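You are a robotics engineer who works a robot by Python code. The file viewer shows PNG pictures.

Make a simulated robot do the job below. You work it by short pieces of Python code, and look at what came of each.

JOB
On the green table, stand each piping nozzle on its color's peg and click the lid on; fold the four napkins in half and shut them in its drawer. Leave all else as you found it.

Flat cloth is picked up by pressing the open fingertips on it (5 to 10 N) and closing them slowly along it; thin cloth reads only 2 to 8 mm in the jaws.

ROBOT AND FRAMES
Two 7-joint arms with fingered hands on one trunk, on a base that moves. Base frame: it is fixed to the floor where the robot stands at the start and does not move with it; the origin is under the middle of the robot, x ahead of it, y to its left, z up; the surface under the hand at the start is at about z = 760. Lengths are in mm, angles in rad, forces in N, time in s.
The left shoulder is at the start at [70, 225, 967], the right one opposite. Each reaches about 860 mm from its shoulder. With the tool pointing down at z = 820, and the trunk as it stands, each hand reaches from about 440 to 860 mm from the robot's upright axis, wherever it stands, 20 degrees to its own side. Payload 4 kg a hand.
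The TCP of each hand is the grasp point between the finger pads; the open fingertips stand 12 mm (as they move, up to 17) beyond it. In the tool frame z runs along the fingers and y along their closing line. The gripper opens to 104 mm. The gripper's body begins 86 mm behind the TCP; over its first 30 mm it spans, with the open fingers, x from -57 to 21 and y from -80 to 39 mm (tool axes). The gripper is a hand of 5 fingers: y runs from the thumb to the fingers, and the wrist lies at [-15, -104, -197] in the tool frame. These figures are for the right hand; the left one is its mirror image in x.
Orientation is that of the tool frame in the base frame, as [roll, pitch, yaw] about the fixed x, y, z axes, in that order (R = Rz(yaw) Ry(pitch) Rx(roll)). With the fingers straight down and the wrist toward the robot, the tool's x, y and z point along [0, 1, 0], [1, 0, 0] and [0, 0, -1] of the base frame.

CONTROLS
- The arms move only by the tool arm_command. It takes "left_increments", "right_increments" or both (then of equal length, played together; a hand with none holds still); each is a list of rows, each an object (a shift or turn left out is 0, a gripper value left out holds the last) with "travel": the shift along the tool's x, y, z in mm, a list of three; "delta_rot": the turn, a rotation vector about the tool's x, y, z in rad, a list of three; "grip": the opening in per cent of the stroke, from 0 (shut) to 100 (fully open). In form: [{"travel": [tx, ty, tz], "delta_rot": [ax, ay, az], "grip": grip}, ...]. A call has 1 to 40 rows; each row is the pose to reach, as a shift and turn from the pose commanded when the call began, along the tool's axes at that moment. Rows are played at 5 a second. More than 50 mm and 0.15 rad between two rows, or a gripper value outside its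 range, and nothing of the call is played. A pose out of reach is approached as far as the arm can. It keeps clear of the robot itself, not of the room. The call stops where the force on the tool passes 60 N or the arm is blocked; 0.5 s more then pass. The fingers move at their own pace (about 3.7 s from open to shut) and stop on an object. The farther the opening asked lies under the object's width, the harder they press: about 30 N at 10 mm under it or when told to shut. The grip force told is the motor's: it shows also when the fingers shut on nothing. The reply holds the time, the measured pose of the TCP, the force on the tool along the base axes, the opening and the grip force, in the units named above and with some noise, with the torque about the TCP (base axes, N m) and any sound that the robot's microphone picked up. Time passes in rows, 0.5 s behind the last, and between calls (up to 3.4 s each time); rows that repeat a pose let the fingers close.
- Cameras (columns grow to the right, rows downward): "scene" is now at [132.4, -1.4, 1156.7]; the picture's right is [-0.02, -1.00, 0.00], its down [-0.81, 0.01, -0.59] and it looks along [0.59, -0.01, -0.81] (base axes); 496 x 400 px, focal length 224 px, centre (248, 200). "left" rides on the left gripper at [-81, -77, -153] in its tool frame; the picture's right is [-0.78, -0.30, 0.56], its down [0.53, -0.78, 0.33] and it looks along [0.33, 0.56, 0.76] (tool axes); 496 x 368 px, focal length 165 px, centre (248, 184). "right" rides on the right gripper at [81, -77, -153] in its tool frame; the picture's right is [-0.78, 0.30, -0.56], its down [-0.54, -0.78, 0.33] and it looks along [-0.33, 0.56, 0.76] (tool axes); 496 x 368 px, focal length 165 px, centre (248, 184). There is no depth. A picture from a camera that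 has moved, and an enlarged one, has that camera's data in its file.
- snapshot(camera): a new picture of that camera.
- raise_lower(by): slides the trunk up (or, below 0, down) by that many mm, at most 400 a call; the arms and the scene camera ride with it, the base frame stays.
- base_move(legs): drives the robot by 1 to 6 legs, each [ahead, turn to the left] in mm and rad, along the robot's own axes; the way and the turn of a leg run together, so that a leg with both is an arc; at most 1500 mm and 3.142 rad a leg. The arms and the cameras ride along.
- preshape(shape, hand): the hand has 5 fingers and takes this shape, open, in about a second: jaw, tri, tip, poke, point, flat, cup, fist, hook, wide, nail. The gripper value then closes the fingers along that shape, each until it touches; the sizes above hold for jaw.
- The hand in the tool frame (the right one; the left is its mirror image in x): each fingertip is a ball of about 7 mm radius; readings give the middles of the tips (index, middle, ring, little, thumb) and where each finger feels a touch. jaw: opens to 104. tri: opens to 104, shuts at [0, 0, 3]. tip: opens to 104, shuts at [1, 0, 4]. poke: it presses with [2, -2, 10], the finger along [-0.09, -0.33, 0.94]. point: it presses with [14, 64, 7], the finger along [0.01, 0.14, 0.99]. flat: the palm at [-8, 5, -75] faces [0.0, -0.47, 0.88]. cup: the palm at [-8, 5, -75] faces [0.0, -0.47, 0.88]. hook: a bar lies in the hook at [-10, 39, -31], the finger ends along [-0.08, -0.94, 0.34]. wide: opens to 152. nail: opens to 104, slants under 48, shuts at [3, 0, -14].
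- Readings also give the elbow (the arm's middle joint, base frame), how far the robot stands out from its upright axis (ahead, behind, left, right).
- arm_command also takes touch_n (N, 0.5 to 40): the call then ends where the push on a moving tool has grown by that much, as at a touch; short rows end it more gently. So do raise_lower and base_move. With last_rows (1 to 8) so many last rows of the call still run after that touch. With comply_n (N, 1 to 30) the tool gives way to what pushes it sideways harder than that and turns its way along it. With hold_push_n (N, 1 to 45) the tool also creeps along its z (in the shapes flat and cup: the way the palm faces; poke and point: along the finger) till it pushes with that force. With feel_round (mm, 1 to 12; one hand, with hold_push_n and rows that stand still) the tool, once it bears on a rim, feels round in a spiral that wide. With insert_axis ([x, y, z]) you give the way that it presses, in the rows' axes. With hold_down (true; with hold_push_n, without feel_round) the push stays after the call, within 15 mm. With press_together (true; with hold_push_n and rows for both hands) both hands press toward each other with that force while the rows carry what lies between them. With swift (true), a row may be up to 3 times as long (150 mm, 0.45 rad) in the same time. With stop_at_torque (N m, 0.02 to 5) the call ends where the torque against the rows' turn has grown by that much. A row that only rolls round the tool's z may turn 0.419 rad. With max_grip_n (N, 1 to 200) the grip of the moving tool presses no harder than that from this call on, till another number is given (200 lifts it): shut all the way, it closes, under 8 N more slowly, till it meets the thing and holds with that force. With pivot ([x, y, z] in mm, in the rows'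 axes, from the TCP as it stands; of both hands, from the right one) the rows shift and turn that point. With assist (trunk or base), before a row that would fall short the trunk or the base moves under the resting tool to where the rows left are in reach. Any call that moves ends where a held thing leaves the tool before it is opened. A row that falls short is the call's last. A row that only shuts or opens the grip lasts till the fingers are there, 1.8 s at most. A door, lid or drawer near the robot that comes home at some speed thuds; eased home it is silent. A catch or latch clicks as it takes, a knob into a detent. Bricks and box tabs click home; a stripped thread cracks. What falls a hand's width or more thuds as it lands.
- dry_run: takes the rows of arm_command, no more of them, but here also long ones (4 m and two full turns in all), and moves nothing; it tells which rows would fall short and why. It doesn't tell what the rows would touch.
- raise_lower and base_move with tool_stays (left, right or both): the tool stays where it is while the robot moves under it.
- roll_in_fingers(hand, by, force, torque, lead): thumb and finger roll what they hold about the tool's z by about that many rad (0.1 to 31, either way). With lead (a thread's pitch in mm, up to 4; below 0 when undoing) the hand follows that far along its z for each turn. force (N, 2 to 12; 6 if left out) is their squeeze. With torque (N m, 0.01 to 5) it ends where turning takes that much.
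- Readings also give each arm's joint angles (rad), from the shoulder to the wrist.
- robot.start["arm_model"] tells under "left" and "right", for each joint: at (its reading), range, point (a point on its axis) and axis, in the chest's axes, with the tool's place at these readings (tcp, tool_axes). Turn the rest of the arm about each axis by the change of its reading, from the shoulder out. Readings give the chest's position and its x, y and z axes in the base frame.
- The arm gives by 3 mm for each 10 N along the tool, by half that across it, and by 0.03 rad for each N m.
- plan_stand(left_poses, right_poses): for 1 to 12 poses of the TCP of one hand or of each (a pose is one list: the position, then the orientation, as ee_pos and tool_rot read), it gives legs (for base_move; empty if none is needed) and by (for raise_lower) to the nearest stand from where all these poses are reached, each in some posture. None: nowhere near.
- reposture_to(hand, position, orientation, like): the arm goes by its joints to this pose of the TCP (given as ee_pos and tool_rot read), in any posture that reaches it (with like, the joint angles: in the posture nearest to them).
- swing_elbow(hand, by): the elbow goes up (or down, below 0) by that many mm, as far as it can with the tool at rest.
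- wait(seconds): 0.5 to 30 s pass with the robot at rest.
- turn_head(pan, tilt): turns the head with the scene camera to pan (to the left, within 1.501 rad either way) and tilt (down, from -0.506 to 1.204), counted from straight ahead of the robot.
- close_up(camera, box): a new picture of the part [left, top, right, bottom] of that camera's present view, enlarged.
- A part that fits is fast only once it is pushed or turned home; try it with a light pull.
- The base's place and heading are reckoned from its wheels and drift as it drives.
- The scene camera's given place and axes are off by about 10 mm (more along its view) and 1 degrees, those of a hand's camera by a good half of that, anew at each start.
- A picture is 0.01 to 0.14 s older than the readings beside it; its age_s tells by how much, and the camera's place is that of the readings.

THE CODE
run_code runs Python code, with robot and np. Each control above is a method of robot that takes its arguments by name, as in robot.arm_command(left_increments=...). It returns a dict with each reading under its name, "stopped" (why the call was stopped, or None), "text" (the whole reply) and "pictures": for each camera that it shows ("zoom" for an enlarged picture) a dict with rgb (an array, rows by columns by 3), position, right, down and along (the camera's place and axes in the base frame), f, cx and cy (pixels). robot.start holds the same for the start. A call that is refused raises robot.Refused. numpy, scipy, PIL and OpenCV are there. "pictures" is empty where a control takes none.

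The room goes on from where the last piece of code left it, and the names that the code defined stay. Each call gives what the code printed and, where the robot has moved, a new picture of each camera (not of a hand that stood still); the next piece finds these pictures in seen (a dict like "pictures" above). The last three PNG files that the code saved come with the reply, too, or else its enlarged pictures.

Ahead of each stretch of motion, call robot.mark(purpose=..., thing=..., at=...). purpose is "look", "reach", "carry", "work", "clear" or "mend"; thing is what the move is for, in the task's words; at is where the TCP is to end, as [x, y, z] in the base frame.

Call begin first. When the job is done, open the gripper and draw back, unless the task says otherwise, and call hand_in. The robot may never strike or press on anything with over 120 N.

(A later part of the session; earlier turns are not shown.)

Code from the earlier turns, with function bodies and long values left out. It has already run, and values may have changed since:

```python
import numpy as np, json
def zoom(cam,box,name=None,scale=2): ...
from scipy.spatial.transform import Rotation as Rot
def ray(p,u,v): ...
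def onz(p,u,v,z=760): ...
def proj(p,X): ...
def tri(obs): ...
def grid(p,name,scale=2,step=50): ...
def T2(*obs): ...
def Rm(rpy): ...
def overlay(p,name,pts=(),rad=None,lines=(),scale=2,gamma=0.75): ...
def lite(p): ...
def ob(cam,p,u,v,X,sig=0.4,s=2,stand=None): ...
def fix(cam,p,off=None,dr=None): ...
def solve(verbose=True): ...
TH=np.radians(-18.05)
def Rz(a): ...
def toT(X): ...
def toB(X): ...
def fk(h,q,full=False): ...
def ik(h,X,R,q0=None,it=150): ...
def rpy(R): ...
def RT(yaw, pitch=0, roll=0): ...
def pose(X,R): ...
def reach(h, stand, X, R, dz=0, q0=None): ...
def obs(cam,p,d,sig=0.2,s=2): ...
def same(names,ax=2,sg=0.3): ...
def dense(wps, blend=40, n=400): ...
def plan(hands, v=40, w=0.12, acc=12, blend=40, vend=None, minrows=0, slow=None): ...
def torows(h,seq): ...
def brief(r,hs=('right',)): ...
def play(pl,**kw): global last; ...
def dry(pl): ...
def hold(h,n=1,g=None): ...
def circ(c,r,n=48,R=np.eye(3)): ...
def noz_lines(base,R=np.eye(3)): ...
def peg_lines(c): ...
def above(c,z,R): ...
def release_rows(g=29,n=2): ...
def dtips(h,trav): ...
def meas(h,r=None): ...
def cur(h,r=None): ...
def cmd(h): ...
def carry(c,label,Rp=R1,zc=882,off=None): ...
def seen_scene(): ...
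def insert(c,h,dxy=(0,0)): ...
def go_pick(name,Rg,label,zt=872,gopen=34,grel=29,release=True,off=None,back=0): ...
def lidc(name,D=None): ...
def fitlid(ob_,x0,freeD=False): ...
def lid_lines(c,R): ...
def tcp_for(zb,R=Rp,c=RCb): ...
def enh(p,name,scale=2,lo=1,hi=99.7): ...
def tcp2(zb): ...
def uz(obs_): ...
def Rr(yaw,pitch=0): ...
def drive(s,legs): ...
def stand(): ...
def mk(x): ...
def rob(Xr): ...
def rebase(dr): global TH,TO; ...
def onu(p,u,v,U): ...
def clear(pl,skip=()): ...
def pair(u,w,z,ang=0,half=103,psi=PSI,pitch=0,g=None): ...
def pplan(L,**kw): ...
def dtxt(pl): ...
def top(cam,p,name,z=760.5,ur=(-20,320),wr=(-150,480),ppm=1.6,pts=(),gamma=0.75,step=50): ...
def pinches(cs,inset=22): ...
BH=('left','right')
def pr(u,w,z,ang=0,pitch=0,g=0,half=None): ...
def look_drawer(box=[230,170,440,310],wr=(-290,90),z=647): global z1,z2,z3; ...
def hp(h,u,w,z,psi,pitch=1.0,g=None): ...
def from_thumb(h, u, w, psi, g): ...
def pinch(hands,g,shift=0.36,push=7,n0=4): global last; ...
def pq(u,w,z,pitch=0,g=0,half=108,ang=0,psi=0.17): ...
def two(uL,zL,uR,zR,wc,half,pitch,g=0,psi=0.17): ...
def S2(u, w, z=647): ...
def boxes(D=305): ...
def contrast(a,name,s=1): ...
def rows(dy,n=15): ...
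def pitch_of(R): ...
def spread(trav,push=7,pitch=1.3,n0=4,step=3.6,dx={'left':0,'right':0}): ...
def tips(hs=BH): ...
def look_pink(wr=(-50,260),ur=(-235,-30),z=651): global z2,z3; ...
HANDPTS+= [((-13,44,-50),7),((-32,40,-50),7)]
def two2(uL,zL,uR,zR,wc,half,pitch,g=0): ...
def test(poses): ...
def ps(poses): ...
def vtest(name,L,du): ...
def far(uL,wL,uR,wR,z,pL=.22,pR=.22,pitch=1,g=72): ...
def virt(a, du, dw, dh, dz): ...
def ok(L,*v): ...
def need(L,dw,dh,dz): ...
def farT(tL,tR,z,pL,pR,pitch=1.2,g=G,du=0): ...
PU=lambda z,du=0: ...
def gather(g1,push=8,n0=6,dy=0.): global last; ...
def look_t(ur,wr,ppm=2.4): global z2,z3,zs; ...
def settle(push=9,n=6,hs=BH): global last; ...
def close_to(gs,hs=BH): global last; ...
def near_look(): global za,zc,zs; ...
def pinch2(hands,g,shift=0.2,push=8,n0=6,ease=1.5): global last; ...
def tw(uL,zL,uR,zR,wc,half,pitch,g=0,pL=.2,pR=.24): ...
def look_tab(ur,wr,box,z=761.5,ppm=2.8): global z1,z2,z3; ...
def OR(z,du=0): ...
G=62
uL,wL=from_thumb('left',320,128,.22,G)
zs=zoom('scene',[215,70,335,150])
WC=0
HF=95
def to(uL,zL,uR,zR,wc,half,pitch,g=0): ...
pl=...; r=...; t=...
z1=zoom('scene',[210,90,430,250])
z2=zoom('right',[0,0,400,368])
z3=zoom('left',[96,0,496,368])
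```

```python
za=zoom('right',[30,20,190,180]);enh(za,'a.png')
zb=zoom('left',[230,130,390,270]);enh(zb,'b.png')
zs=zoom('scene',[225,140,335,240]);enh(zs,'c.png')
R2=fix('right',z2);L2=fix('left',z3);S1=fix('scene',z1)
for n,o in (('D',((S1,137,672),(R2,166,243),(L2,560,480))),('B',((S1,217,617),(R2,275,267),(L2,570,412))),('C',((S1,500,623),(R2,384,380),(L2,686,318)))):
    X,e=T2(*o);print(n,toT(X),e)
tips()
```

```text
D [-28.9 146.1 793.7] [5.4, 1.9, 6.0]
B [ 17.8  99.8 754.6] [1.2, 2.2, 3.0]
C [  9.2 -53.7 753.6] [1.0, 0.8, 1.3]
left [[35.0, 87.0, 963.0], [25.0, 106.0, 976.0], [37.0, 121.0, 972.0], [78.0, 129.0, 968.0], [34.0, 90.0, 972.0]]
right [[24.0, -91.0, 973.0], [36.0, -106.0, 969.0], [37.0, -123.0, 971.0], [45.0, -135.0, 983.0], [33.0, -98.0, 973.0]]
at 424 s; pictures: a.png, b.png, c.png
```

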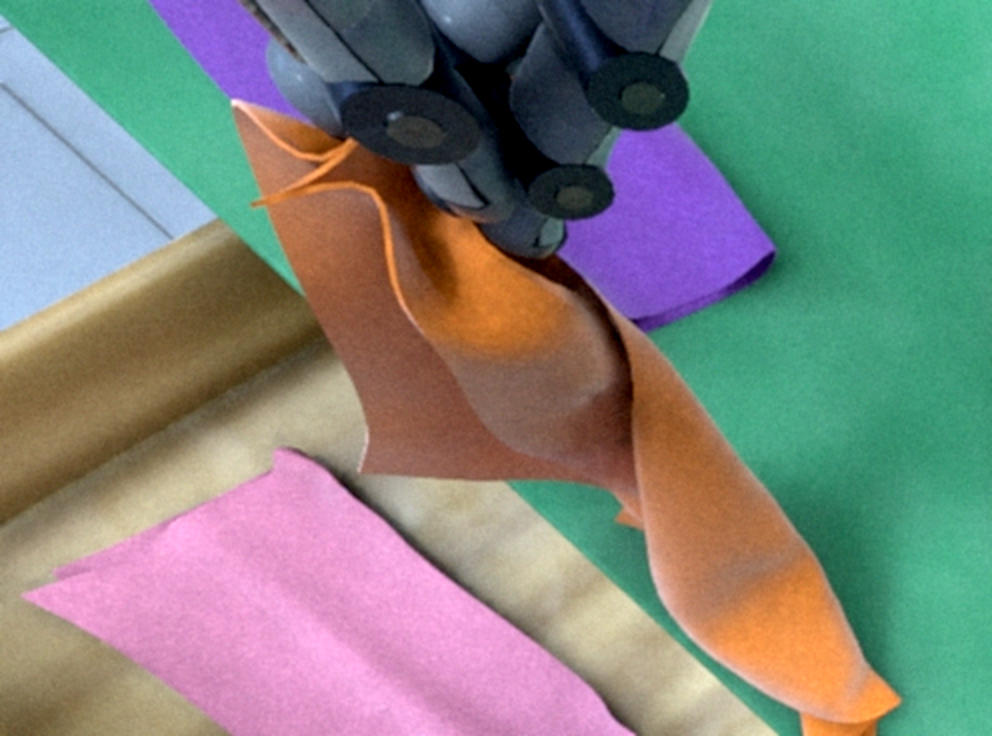

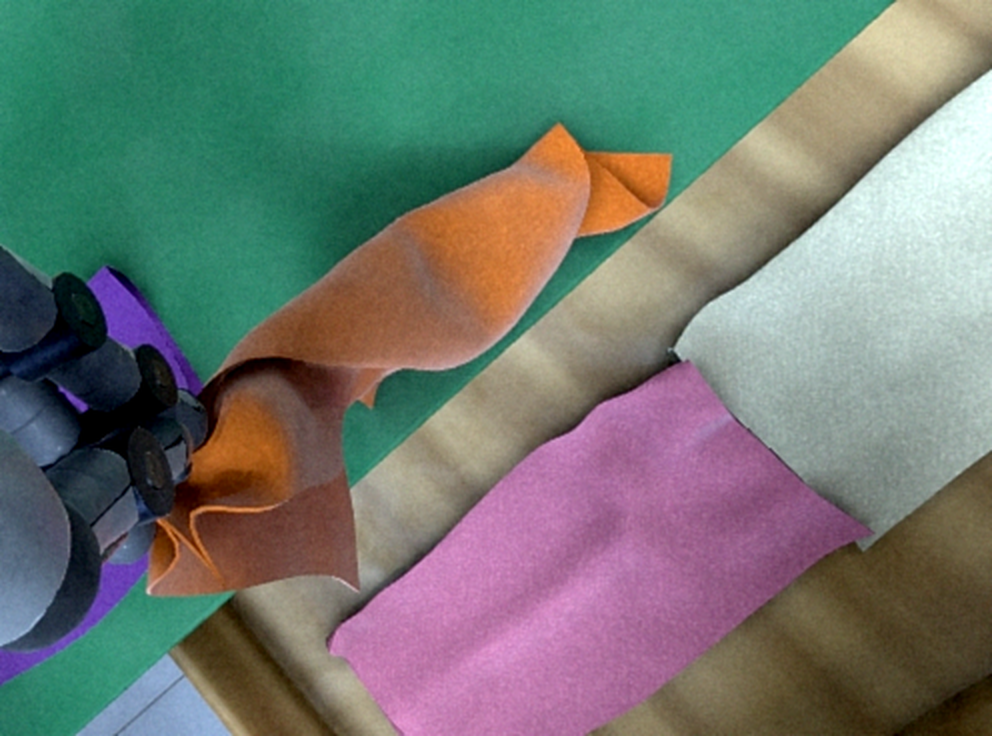

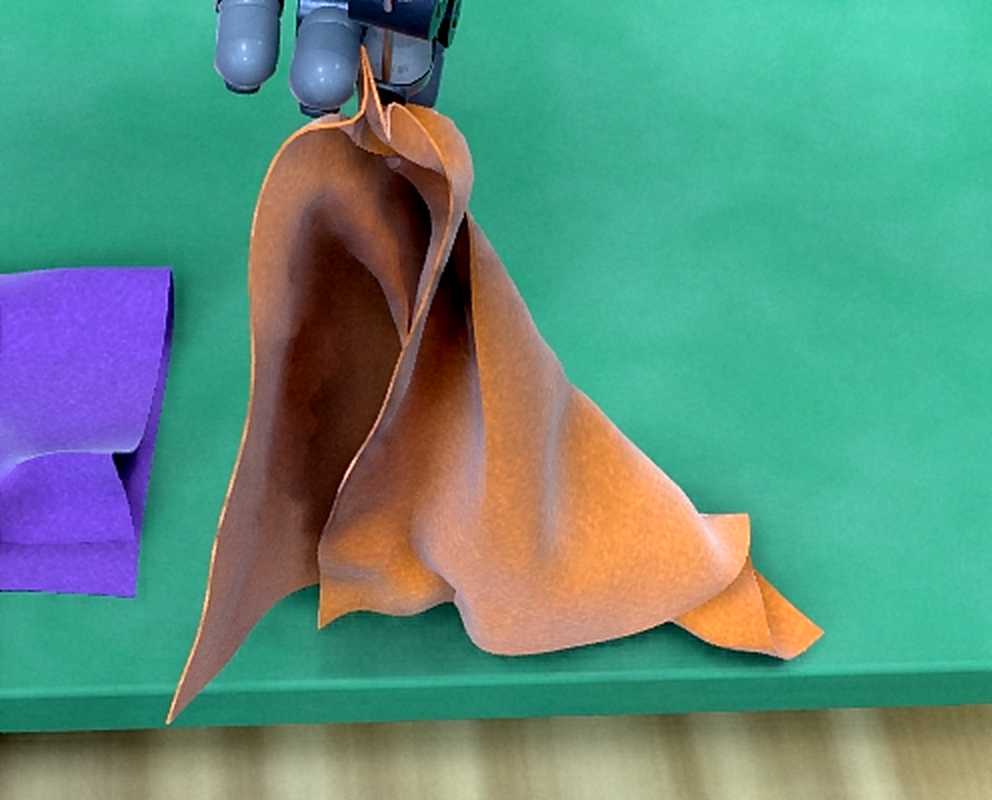

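```python
pl=plan({'left':[hp('left',60,80,1040,.22,-20,0),hp('left',110,60,1085,.22,-12,0)],'right':[hp('right',50,-120,950,.22,-14,50),hp('right',90,-130,915,.22,-5,50)]},v=20,acc=5,blend=30)
clear(pl);t=dtxt(pl);print(len(pl['left']),t[:200])
if 'every row' in t:
    robot.mark(purpose='mend',thing='orange napkin',at=toB([110,60,1085]).tolist())
    r=play(pl)
    z1=zoom('scene',[200,30,420,230]);z2=zoom('right',[0,0,400,368]);z3=zoom('left',[96,0,496,368]);enh(z1,'a.png');enh(z2,'b.png');enh(z3,'c.png')
```

```text
left {}
right {}
11 every row is in reach
t 426.6 stopped: None
  left [ 596.2   35.9 1084.3] T [ 110.3   60.  1084.3] [-2.929, -0.002, 1.047] F [-0.8, 0.1, -0.4] open 0.0 gf 30.3
  right [ 518.8 -140.4  916.5] T [  89.5 -131.4  916.5] [-3.049, 0.0, 1.485] F [-0.6, 1.6, 0.6] open 52.2 gf 0.1
  | left joints allow a turn about the tool's z of: [2.094, -1.047]
  | right joints allow a turn about the tool's z of: [2.618, -3.491]
  | stops so far: 2, the hardest at 116 N
at 428 s; pictures: scene, right, left, a.png, b.png, c.png
```

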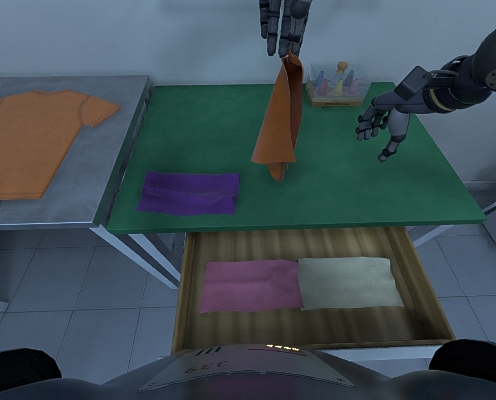

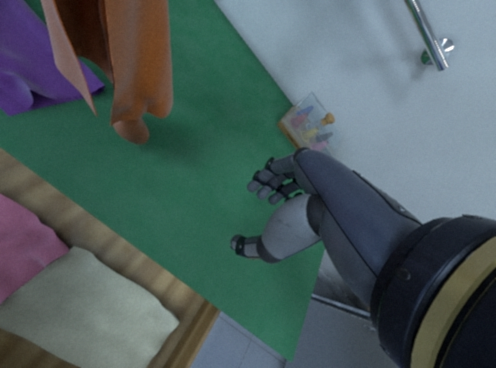

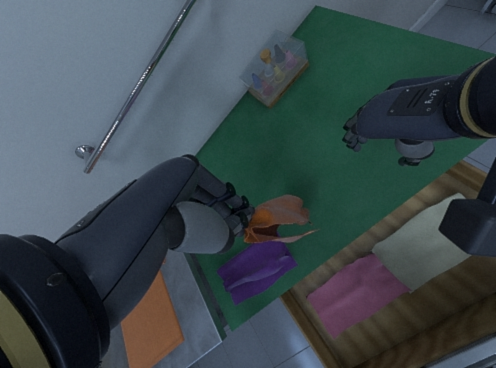

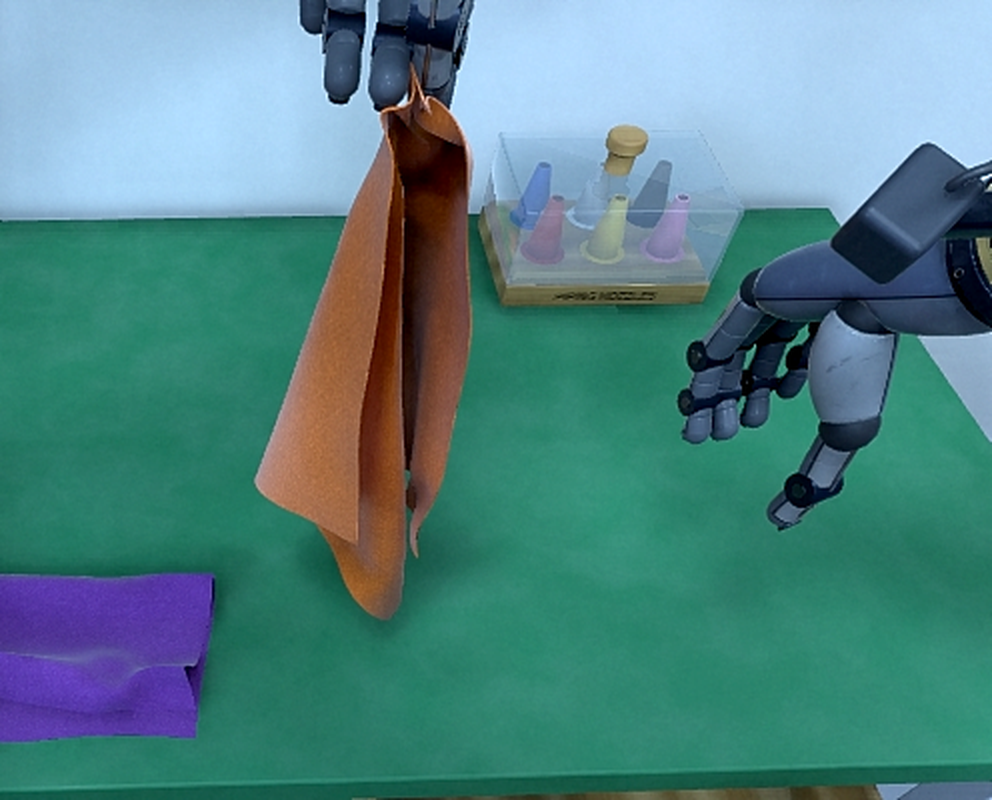

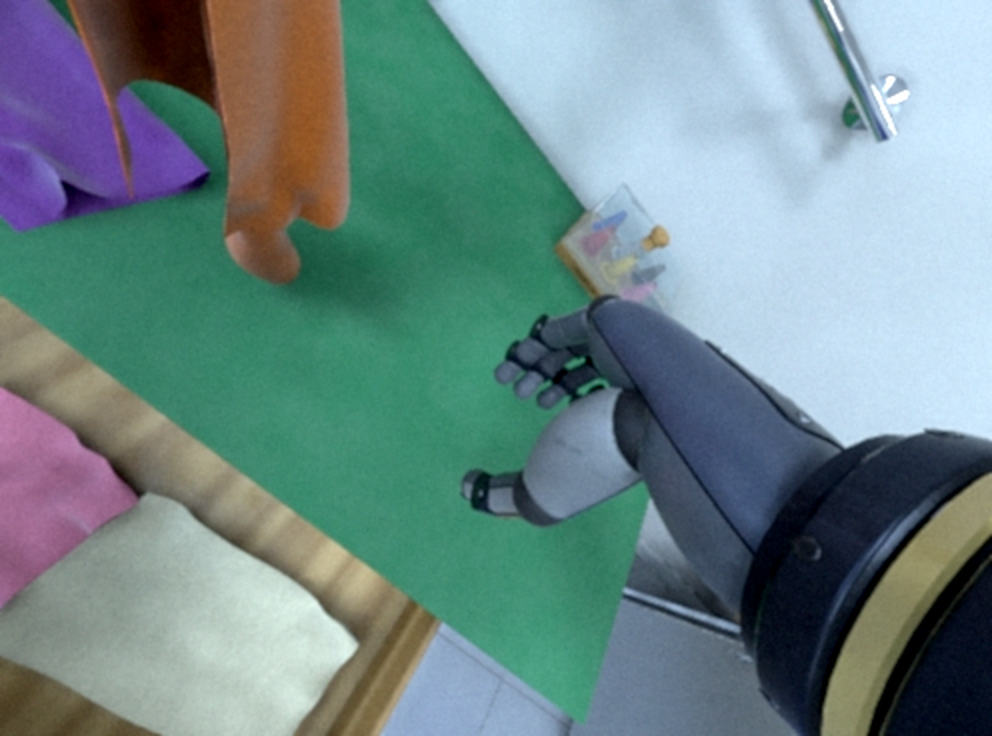

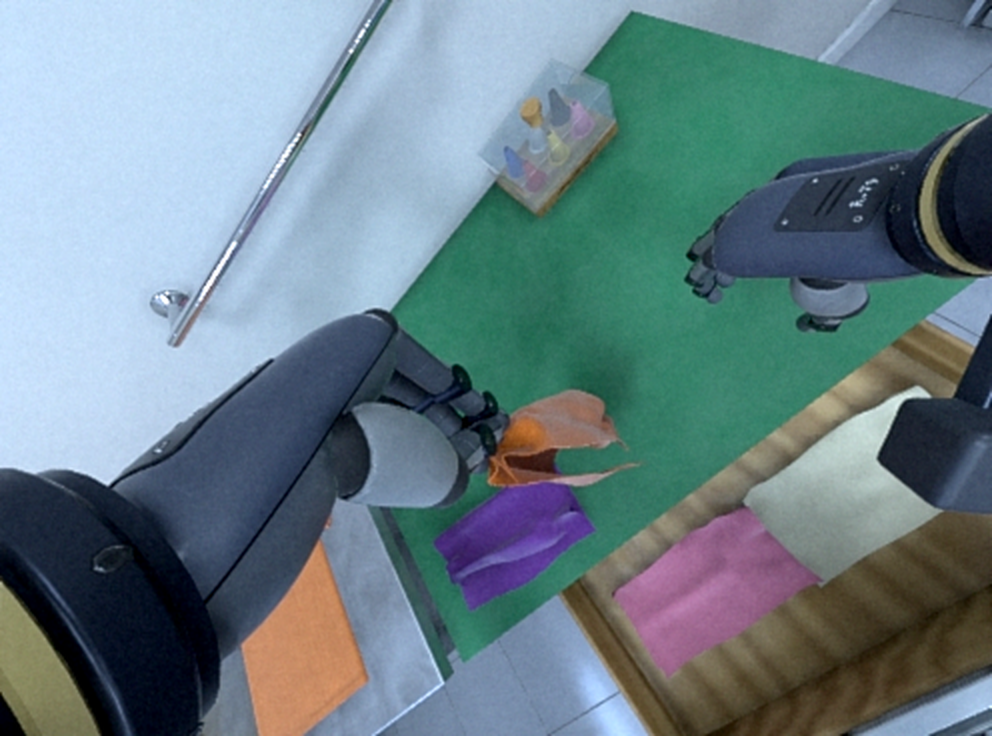

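```python
import inspect
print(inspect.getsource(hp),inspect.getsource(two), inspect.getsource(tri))
z1=zoom('scene',[200,30,420,230]);z2=zoom('right',[0,0,400,368]);z3=zoom('left',[96,0,496,368])
enh(z1,'a.png');enh(z2,'b.png');enh(z3,'c.png')
print(z1['rgb'].shape,z2['rgb'].shape,z3['rgb'].shape)
```

```text
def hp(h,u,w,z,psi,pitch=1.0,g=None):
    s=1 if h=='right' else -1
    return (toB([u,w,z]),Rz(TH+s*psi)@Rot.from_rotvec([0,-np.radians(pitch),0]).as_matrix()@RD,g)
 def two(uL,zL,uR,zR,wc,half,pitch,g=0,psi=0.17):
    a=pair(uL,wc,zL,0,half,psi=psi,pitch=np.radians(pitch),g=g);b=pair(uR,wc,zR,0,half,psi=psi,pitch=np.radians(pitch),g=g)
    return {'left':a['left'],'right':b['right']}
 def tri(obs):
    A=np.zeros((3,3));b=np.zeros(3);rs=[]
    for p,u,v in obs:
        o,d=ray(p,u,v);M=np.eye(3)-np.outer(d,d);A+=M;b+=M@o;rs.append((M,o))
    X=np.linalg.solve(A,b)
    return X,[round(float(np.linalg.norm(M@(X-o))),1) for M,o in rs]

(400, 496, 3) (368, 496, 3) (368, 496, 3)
at 432 s; pictures: a.png, b.png, c.png
```

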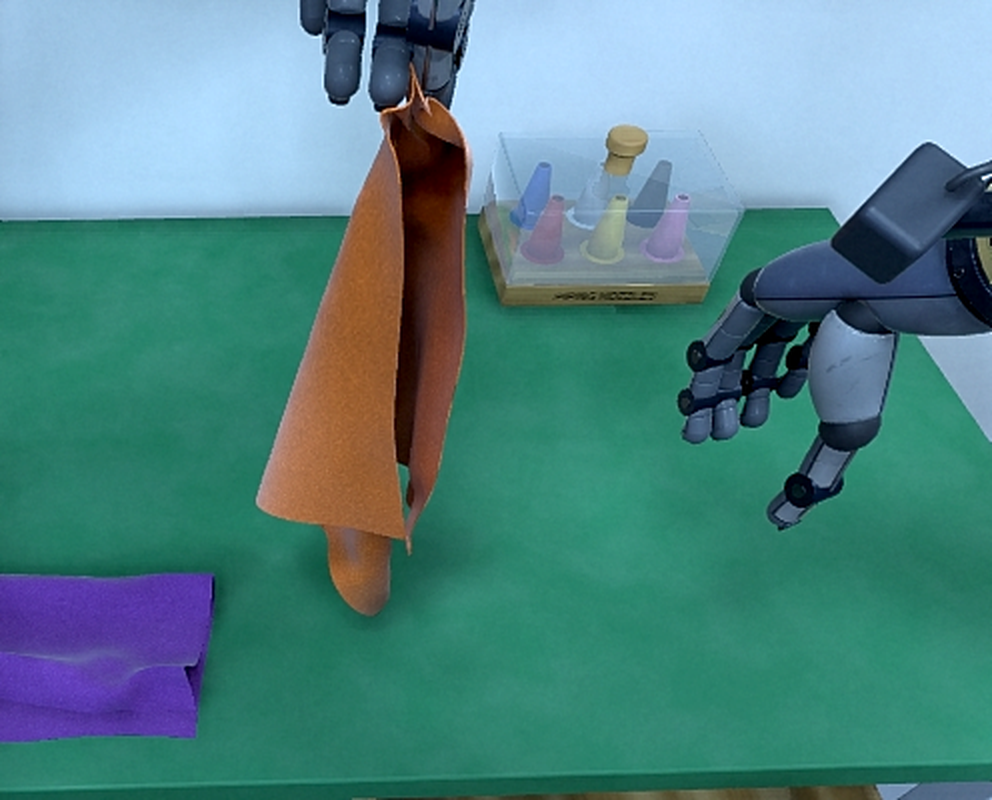

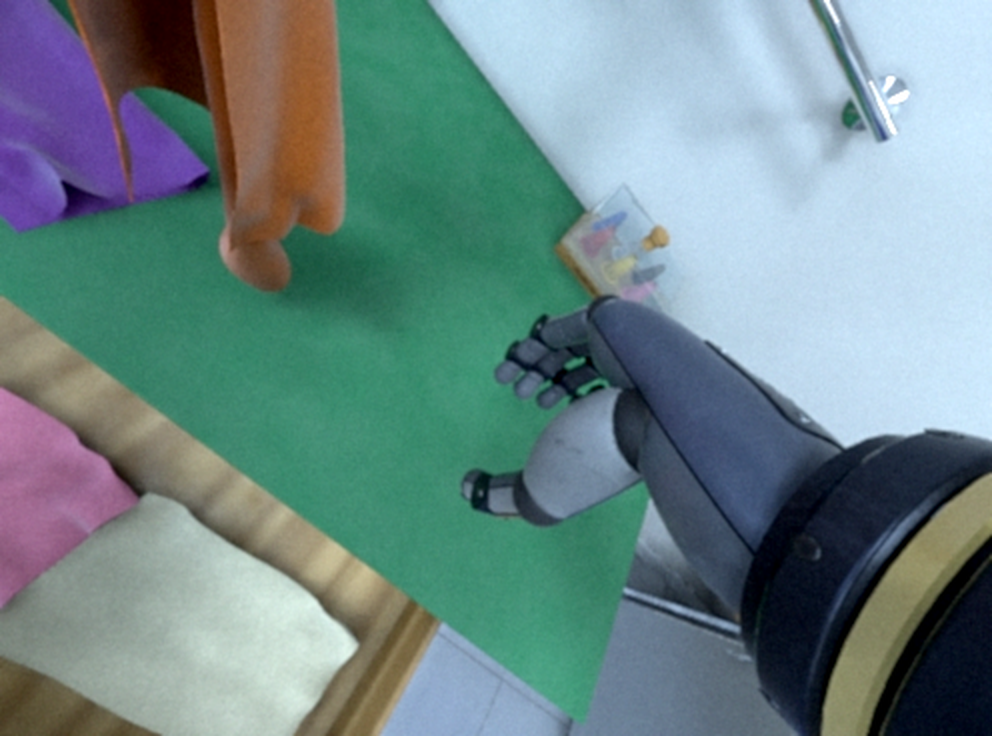

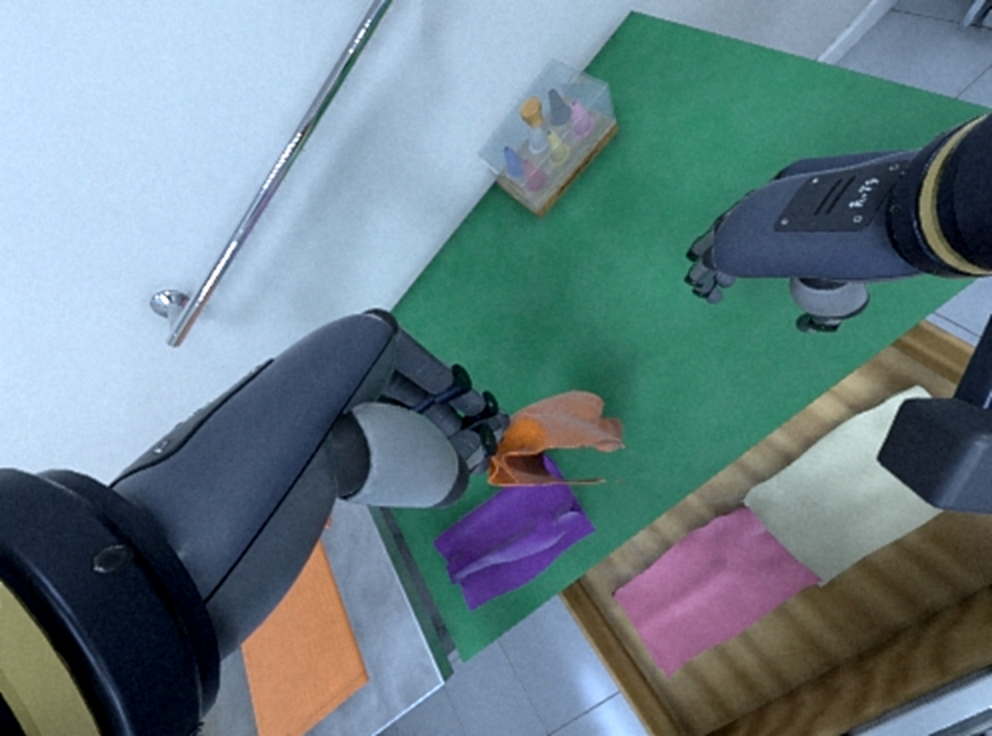

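```python
y1=zoom('scene',[240,110,340,190]);y2=zoom('right',[20,20,170,160]);y3=zoom('left',[280,175,370,255])
enh(y1,'a.png');enh(y2,'b.png');enh(y3,'c.png')
```

```text
at 436 s; pictures: a.png, b.png, c.png
```

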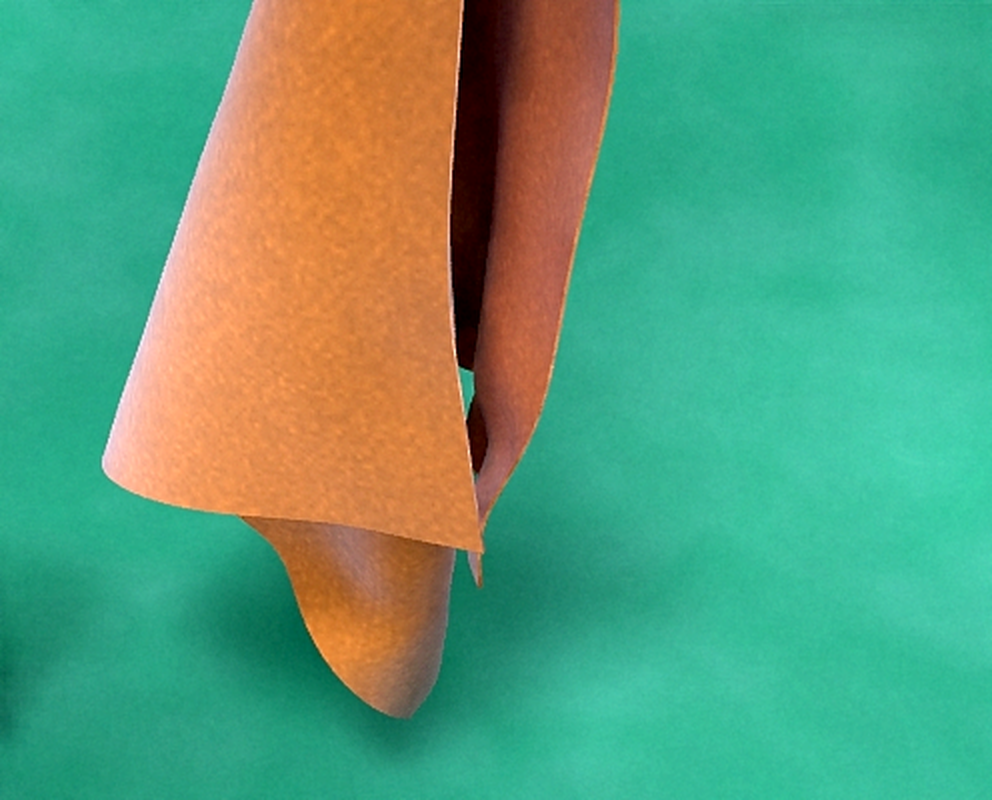

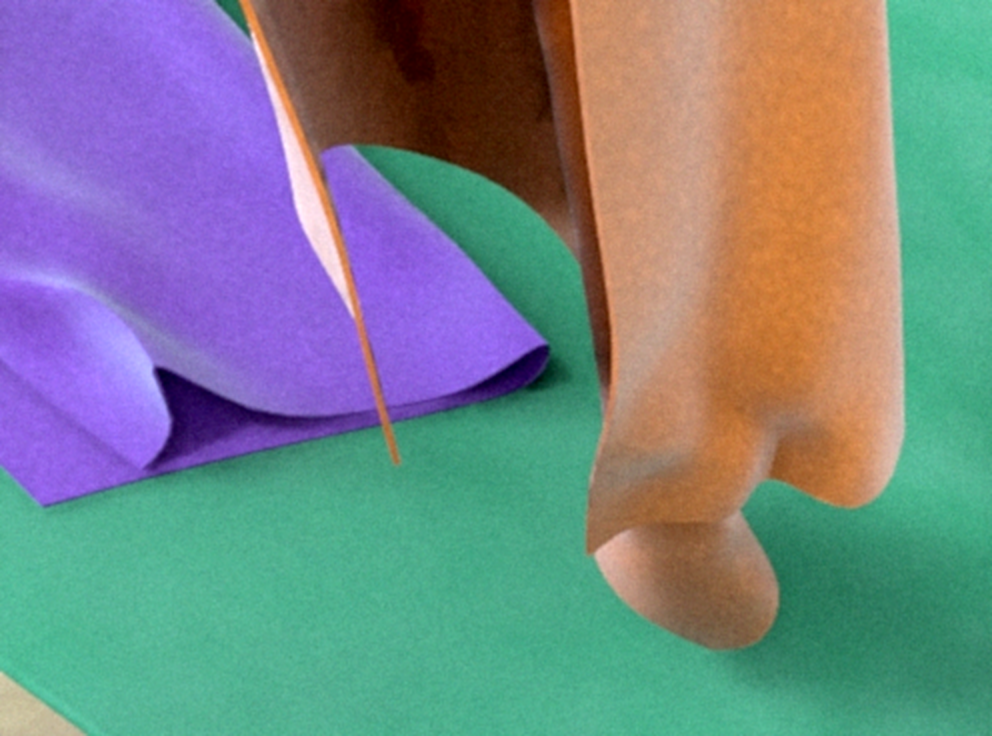

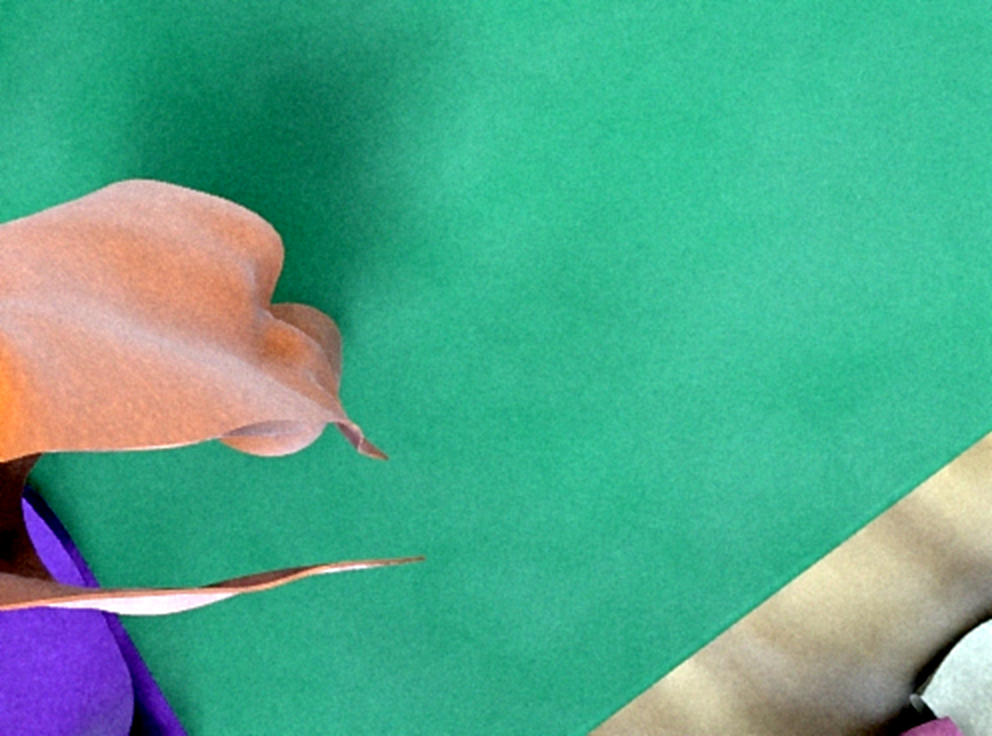

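```python
f1,f2,f3=fix('scene',y1),fix('right',y2),fix('left',y3)
for n,o in {'D':[(f1,483,552),(f2,398,463),(f3,424,559)],'B':[(f1,481,588),(f2,588,553),(f3,388,460)]}.items():
    X,e=T2(*o);print(n,toT(X),e, np.linalg.norm(X-meas('left')[0]))
# edge of B wing: sample in scene, find by epipolar in right cam
def edge(pa,ptsa,pb,ptsb):
    ptsb=np.array(ptsb,float);s=np.linspace(0,len(ptsb)-1,400);B=np.c_[np.interp(s,range(len(ptsb)),ptsb[:,0]),np.interp(s,range(len(ptsb)),ptsb[:,1])]
    for a in ptsa:
        best=min((T2((pa,*a),(pb,*b)) for b in B),key=lambda x:x[1][0])
        print(a,toT(best[0]),best[1])
edge(f2,[(588,553),(592,480),(612,400),(605,300),(590,180),(573,20)],f1,[(481,588),(478,540),(500,495),(540,420),(552,370),(575,260),(595,160),(618,20)])
print()
edge(f2,[(398,463),(360,325),(325,190),(280,90),(247,5)],f1,[(483,552),(470,450),(452,330),(449,230),(455,120),(462,5)])
q1=zoom('scene',[255,30,335,95],'a.png');q3=zoom('left',[265,190,325,245],'c.png')
```

```text
D [ 53.6  41.7 904.4] [0.5, 1.4, 1.5] 189.56567960460023
B [ 73.6  35.8 870.5] [1.8, 0.4, 1.6] 218.32223087585558
(588, 553) [ 72.5  34.9 873. ] [0.0, 0.0]
(592, 480) [ 75.7  33.9 896.1] [0.0, 0.0]
(612, 400) [ 77.9  28.6 922.4] [0.0, 0.0]
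(605, 300) [ 79.2  28.5 942.6] [0.0, 0.0]
(590, 180) [ 79.8  28.8 961.1] [0.1, 0.1]
(573, 20) [ 80.9  29.2 979.9] [0.0, 0.0]

(398, 463) [ 52.6  42.1 905.8] [0.0, 0.0]
(360, 325) [ 57.9  46.9 926.7] [0.0, 0.0]
(325, 190) [ 62.3  50.9 942.7] [0.1, 0.1]
(280, 90) [ 63.3  53.5 953. ] [0.1, 0.1]
(247, 5) [ 64.3  54.7 961.2] [0.0, 0.0]
at 436 s; pictures: a.png, c.png
```

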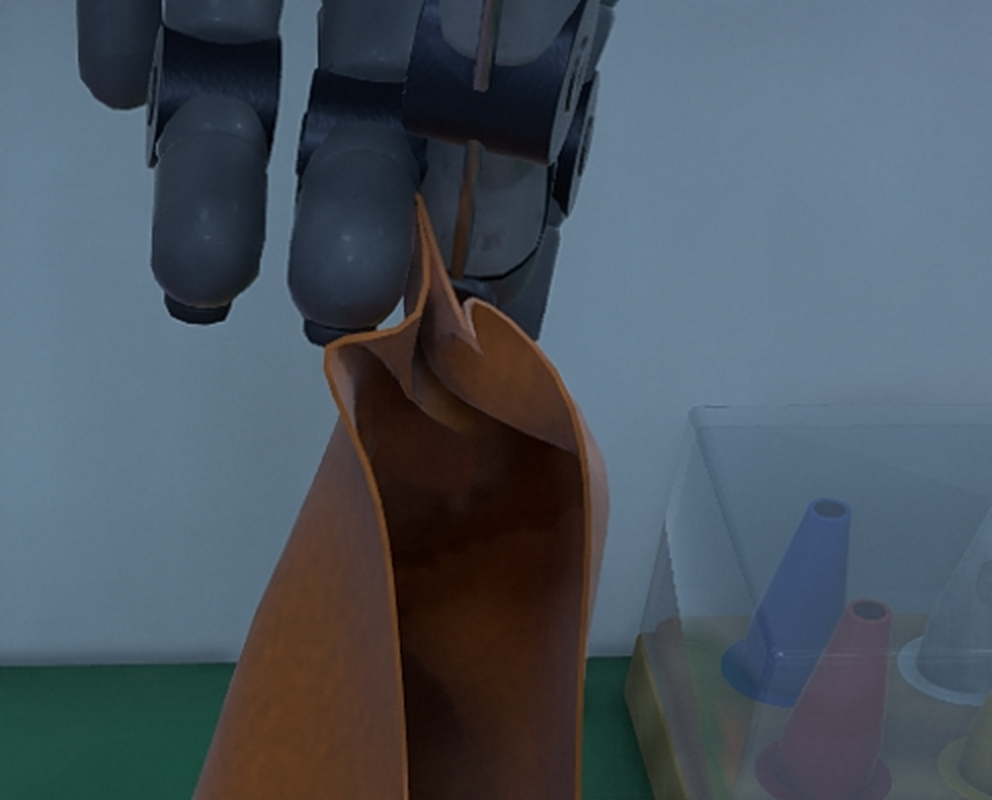

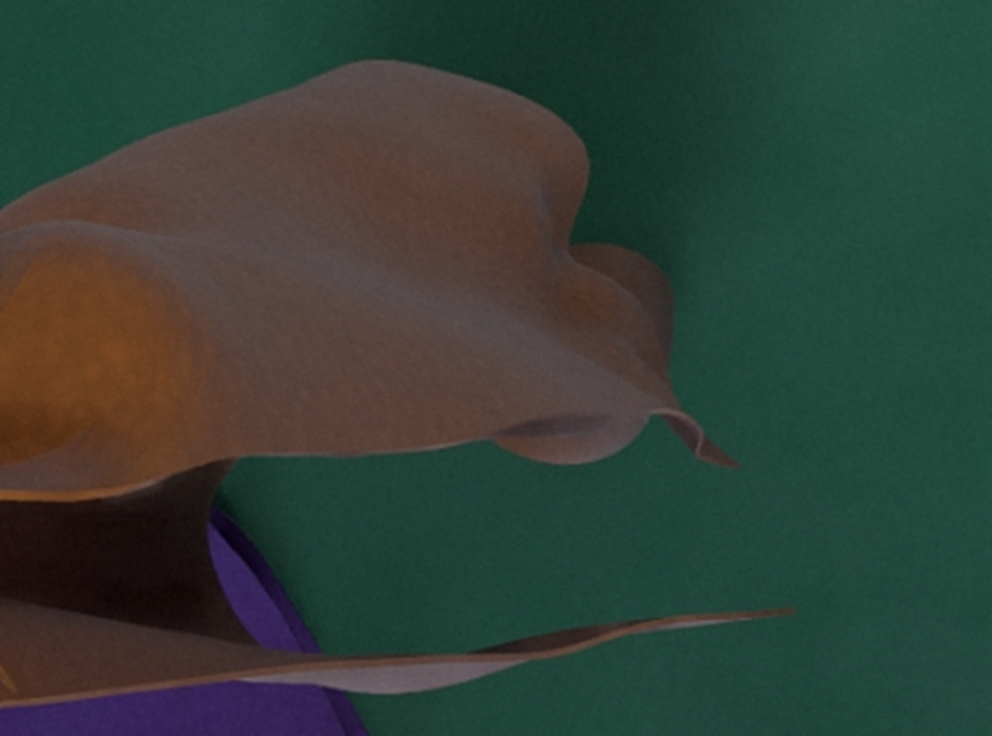

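```python
g3=fix('left',q3)
print('hem BC')
edge(f2,[(590,552),(610,538),(632,524),(680,522),(725,517),(750,500),(770,480),(810,495),(850,507),(885,488),(903,430)],g3,[(738,466),(700,452),(688,418),(660,400),(664,370),(645,325),(615,290),(572,262),(575,215),(589,160),(560,120),(500,92),(380,60)])
print('C blob')
edge(f2,[(597,560),(620,595),(660,625),(720,650),(765,635),(778,595),(745,520)],f1,[(245,518),(285,570),(310,640),(360,700),(408,718),(435,680),(447,620),(455,550)])
print('hem DC')
edge(f1,[(483,552),(420,537),(340,522),(240,515),(160,500),(105,470)],f2,[(398,463),(380,400),(357,320),(325,275),(298,220),(290,175),(320,152),(360,146),(430,155),(500,185),(560,235),(580,270)])
def hs(h,u,w,z,yaw,tilt=0,roll=0,g=None):
    # handshake pose; yaw>0: approach turned inward; tilt>0: fingers point down
    s=1 if h=='right' else -1
    zt=np.array([1.,0,0]);yt=np.array([0,-s,0.]);R0=np.c_[np.cross(yt,zt),yt,zt]
    R=Rz(TH+s*np.radians(yaw))@Rot.from_rotvec([0,np.radians(tilt),0]).as_matrix()@R0@Rot.from_rotvec([0,0,s*np.radians(roll)]).as_matrix()
    return (toB([u,w,z]),R,g)
for yaw in (0,15,30,45):
    a=np.radians(yaw)
    pl=plan({'right':[hs('right',86-70*np.cos(a),31-70*np.sin(a),880,yaw,g=40),hs('right',86,31,882,yaw,g=40)]})
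    print(yaw,len(pl['right']),dtxt(pl))
```

```text
hem BC
(590, 552) [ 75.1  37.7 867.1] [0.3, 0.3]
(610, 538) [ 81.3  40.8 862.9] [0.0, 0.0]
(632, 524) [ 84.6  38.2 869.1] [0.0, 0.0]
(680, 522) [ 93.6  35.8 865.9] [0.0, 0.0]
(725, 517) [102.6  33.4 864.2] [0.0, 0.0]
(750, 500) [109.5  33.5 865.4] [0.0, 0.0]
(770, 480) [115.4  34.2 868.1] [0.0, 0.0]
(810, 495) [121.2  28.2 865.9] [0.0, 0.0]
(850, 507) [126.4  21.3 866.4] [0.0, 0.0]
(885, 488) [139.2  22.5 863.3] [0.0, 0.0]
(903, 430) [146.8  26.6 876.3] [0.0, 0.0]
C blob
(597, 560) [ 76.8  39.4 860.2] [0.0, 0.0]
(620, 595) [ 89.3  53.4 811.5] [0.0, 0.0]
(660, 625) [ 93.5  46.2 801.6] [0.0, 0.0]
(720, 650) [105.8  39.3 783.3] [0.0, 0.0]
(765, 635) [127.1  43.8 761.8] [0.0, 0.0]
(778, 595) [114.8  28.9 823.5] [0.0, 0.0]
(745, 520) [137.7  63.5 794. ] [0.0, 0.0]
hem DC
(483, 552) [ 52.5  42.1 905.3] [0.4, 0.4]
(420, 537) [ 58.8  53.5 902.7] [0.0, 0.0]
(340, 522) [ 66.9  68.4 898.8] [0.0, 0.0]
(240, 515) [ 73.7  88.1 894.1] [0.0, 0.0]
(160, 500) [ 83.7 104.1 888.4] [0.0, 0.0]
(105, 470) [103.6 114.9 877.1] [0.0, 0.0]
0 24 right hand would fall short: row 7, 8, 9, 10, 11, 12, 13, 14, 15, 16, 17, 18, 19, 20, 21, 22, 23, 24 (row 7: joint 4 at its end (1 is at the shoulder); short by 9.0 mm and 0.105 rad; another posture of the arm reaches the last pose; with assist the robot looks for a place from which the rows are in reach)
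15 23 right hand would fall short: row 7, 8, 9, 10, 11, 12, 13, 14, 15, 16, 17, 18, 19, 20, 21, 22, 23 (row 7: joint 4 at its end (1 is at the shoulder); short by 4.0 mm and 0.052 rad; another posture of the arm reaches the last pose; with assist the robot looks for a place from which the rows are in reach)
30 22 right hand would fall short: row 8, 9, 10, 11, 12, 13, 14, 15, 16, 17, 18, 19, 20, 21, 22 (row 8: joint 4 at its end (1 is at the shoulder); short by 4.0 mm and 0.035 rad; another posture of the arm reaches the last pose; with assist the robot looks for a place from which the rows are in reach)
45 21 right hand would fall short: row 11, 12, 13, 14, 15, 16, 17, 18, 19 (row 11: joint 4 at its end (1 is at the shoulder); short by 10.0 mm and 0.122 rad; another posture of the arm reaches the last pose; with assist the robot looks for a place from which the rows are in reach)
at 436 s; pictures: scene
```

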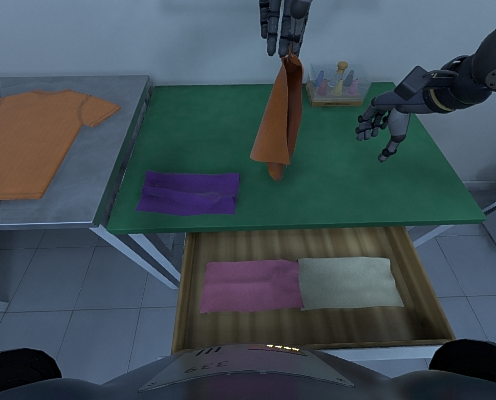

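```python
print(stand())
for du in (112,150):
  for yaw in (0,15,30):
    a=np.radians(yaw)
    pl=plan({'right':[hs('right',du+86-70*np.cos(a),35-70*np.sin(a),880,yaw,g=40),hs('right',du+86,35,880,yaw,g=40)]})
    print(du,yaw,len(pl['right']),dtxt(pl))
  for yaw,tilt in ((10,20),(10,35)):
    a=np.radians(yaw)
    pl=plan({'right':[hs('right',du+86-70*np.cos(a),35-70*np.sin(a),880,yaw,tilt,g=40),hs('right',du+86,35,880,yaw,tilt,g=40)]})
    print(du,yaw,tilt,len(pl['right']),dtxt(pl))
print(HANDPTS)
```

```text
[-373.8  135.5   -0. ]
112 0 24 right hand would fall short: row 9, 10, 11, 12, 13, 14, 15, 16 (row 9: joint 4 at its end (1 is at the shoulder); short by 5.0 mm and 0.052 rad; another posture of the arm reaches the last pose; with assist the robot looks for a place from which the rows are in reach)
112 15 23 every row is in reach
112 30 22 every row is in reach
112 10 20 22 every row is in reach
112 10 35 21 every row is in reach
150 0 24 every row is in reach
150 15 23 every row is in reach
150 30 22 every row is in reach
150 10 20 22 every row is in reach
150 10 35 21 every row is in reach
[((0, 22, 3), 8), ((0, -22, 2), 8), ((0, 30, -10), 9), ((-10, 43, -32), 10), ((-20, 31, -78), 13), ((0, -32, -16), 11), ((0, -42, -50), 15), ((0, -45, -90), 22), ((-15, -60, -140), 36), ((-15, -104, -197), 48), ((81, -77, -153), 25), ((-43, 20, -15), 8), ((-45, 35, -40), 9), ((-45, -10, -100), 15), ((-13, 44, -50), 7), ((-32, 40, -50), 7)]
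at 436 s; pictures: scene
```

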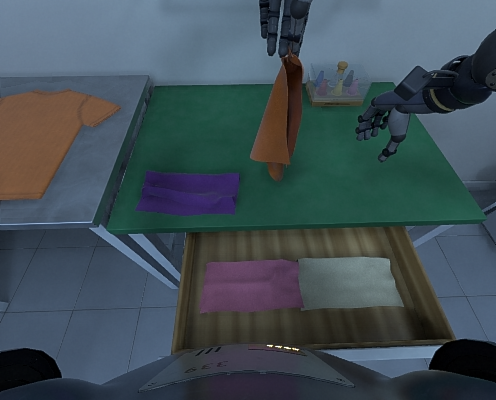

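```python
robot.mark(purpose='mend',thing='orange napkin, free corner',at=toB([25,18,884]).tolist())
r=robot.base_move(legs=[[-112,0]],tool_stays='left');last=r;brief(r,BH);print(stand())
a=np.radians(15)
pre=hs('right',88-62*np.cos(a),33-62*np.sin(a),884,15,5,g=40)
mid=hs('right',10,-40,895,25,25,g=40)
pl=plan({'right':[pre]},v=40,w=0.14)
print(len(pl['right']),dtxt(pl));clear(pl)
for X,R,g in pl['right'][::3]: print(np.round(toT(X)),np.round(toT(X+R@np.array([0,-42,-50.]))),np.round(toT(X+R@np.array([81,-77,-153.]))),np.round(toT(X+R@np.array([-15,-104,-197.]))))
```

```text
t 439.0 stopped: None
  left [ 595.    36.5 1084.2] T [ 109.    60.2 1084.2] [-2.934, -0.003, 1.046] F [0.5, -0.3, -0.2] open 0.0 gf 29.9
  right [ 411.  -104.3  916.8] T [ -24.2 -129.3  916.8] [-3.051, 0.0, 1.485] F [0.7, -0.2, 0.2] open 52.2 gf 0.0
  | stops so far: 2, the hardest at 116 N
[-487.4  137.5   -0. ]
18 every row is in reach
right {}
[ -23. -127.  916.] [ -60. -135.  969.] [-103.  -63. 1076.] [-107. -163. 1120.]
[ -15. -104.  911.] [ -61. -115.  956.] [-106.  -57. 1070.] [-135. -160. 1091.]
[ -5. -75. 905.] [-60. -83. 938.] [-115.  -44. 1056.] [-169. -137. 1042.]
[  6. -46. 898.] [-56. -46. 919.] [-124.  -23. 1035.] [-194.  -91.  987.]
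[ 16. -17. 892.] [-47.  -5. 903.] [-131.    7. 1009.] [-203.  -26.  934.]
[ 26.  10. 885.] [-35.  35. 891.] [-133.   44.  984.] [-194.   47.  894.]
at 439 s; pictures: scene, right
```

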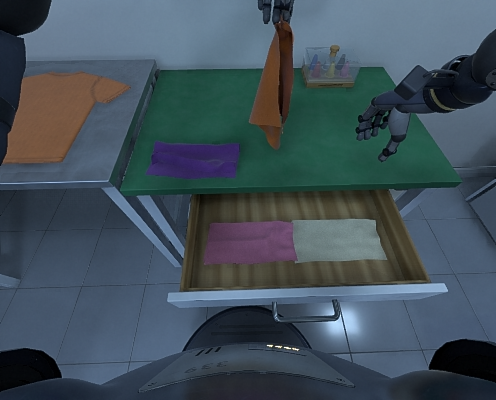

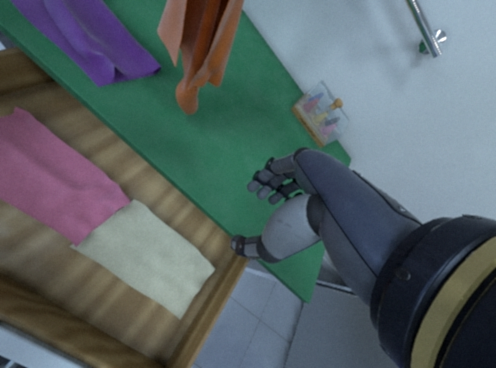

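```python
r=play(pl);print(last['right_elbow'],toT(last['right_elbow']),last['right_joint angles'])
y1=zoom('scene',[230,80,330,160]);y2=zoom('right',[140,80,340,260]);y3=zoom('left',[270,170,380,270])
enh(y1,'a.png');enh(y2,'b.png');enh(y3,'c.png')
```

```text
t 443.4 stopped: None
  right [504.9  19.5 883.7] T [ 28.2  17.  883.7] [3.121, -1.485, -0.024] F [4.0, -6.7, 2.8] open 40.5 gf 0.1
  | right joints allow a turn about the tool's z of: [1.396, -6.283]
  | stops so far: 2, the hardest at 116 N
[184.0, -147.0, 842.0] [-227.9 -238.2  842. ] [0.705, 0.518, -1.368, 2.182, -0.752, -1.887, 2.916]
at 443 s; pictures: scene, right, a.png, b.png, c.png
```

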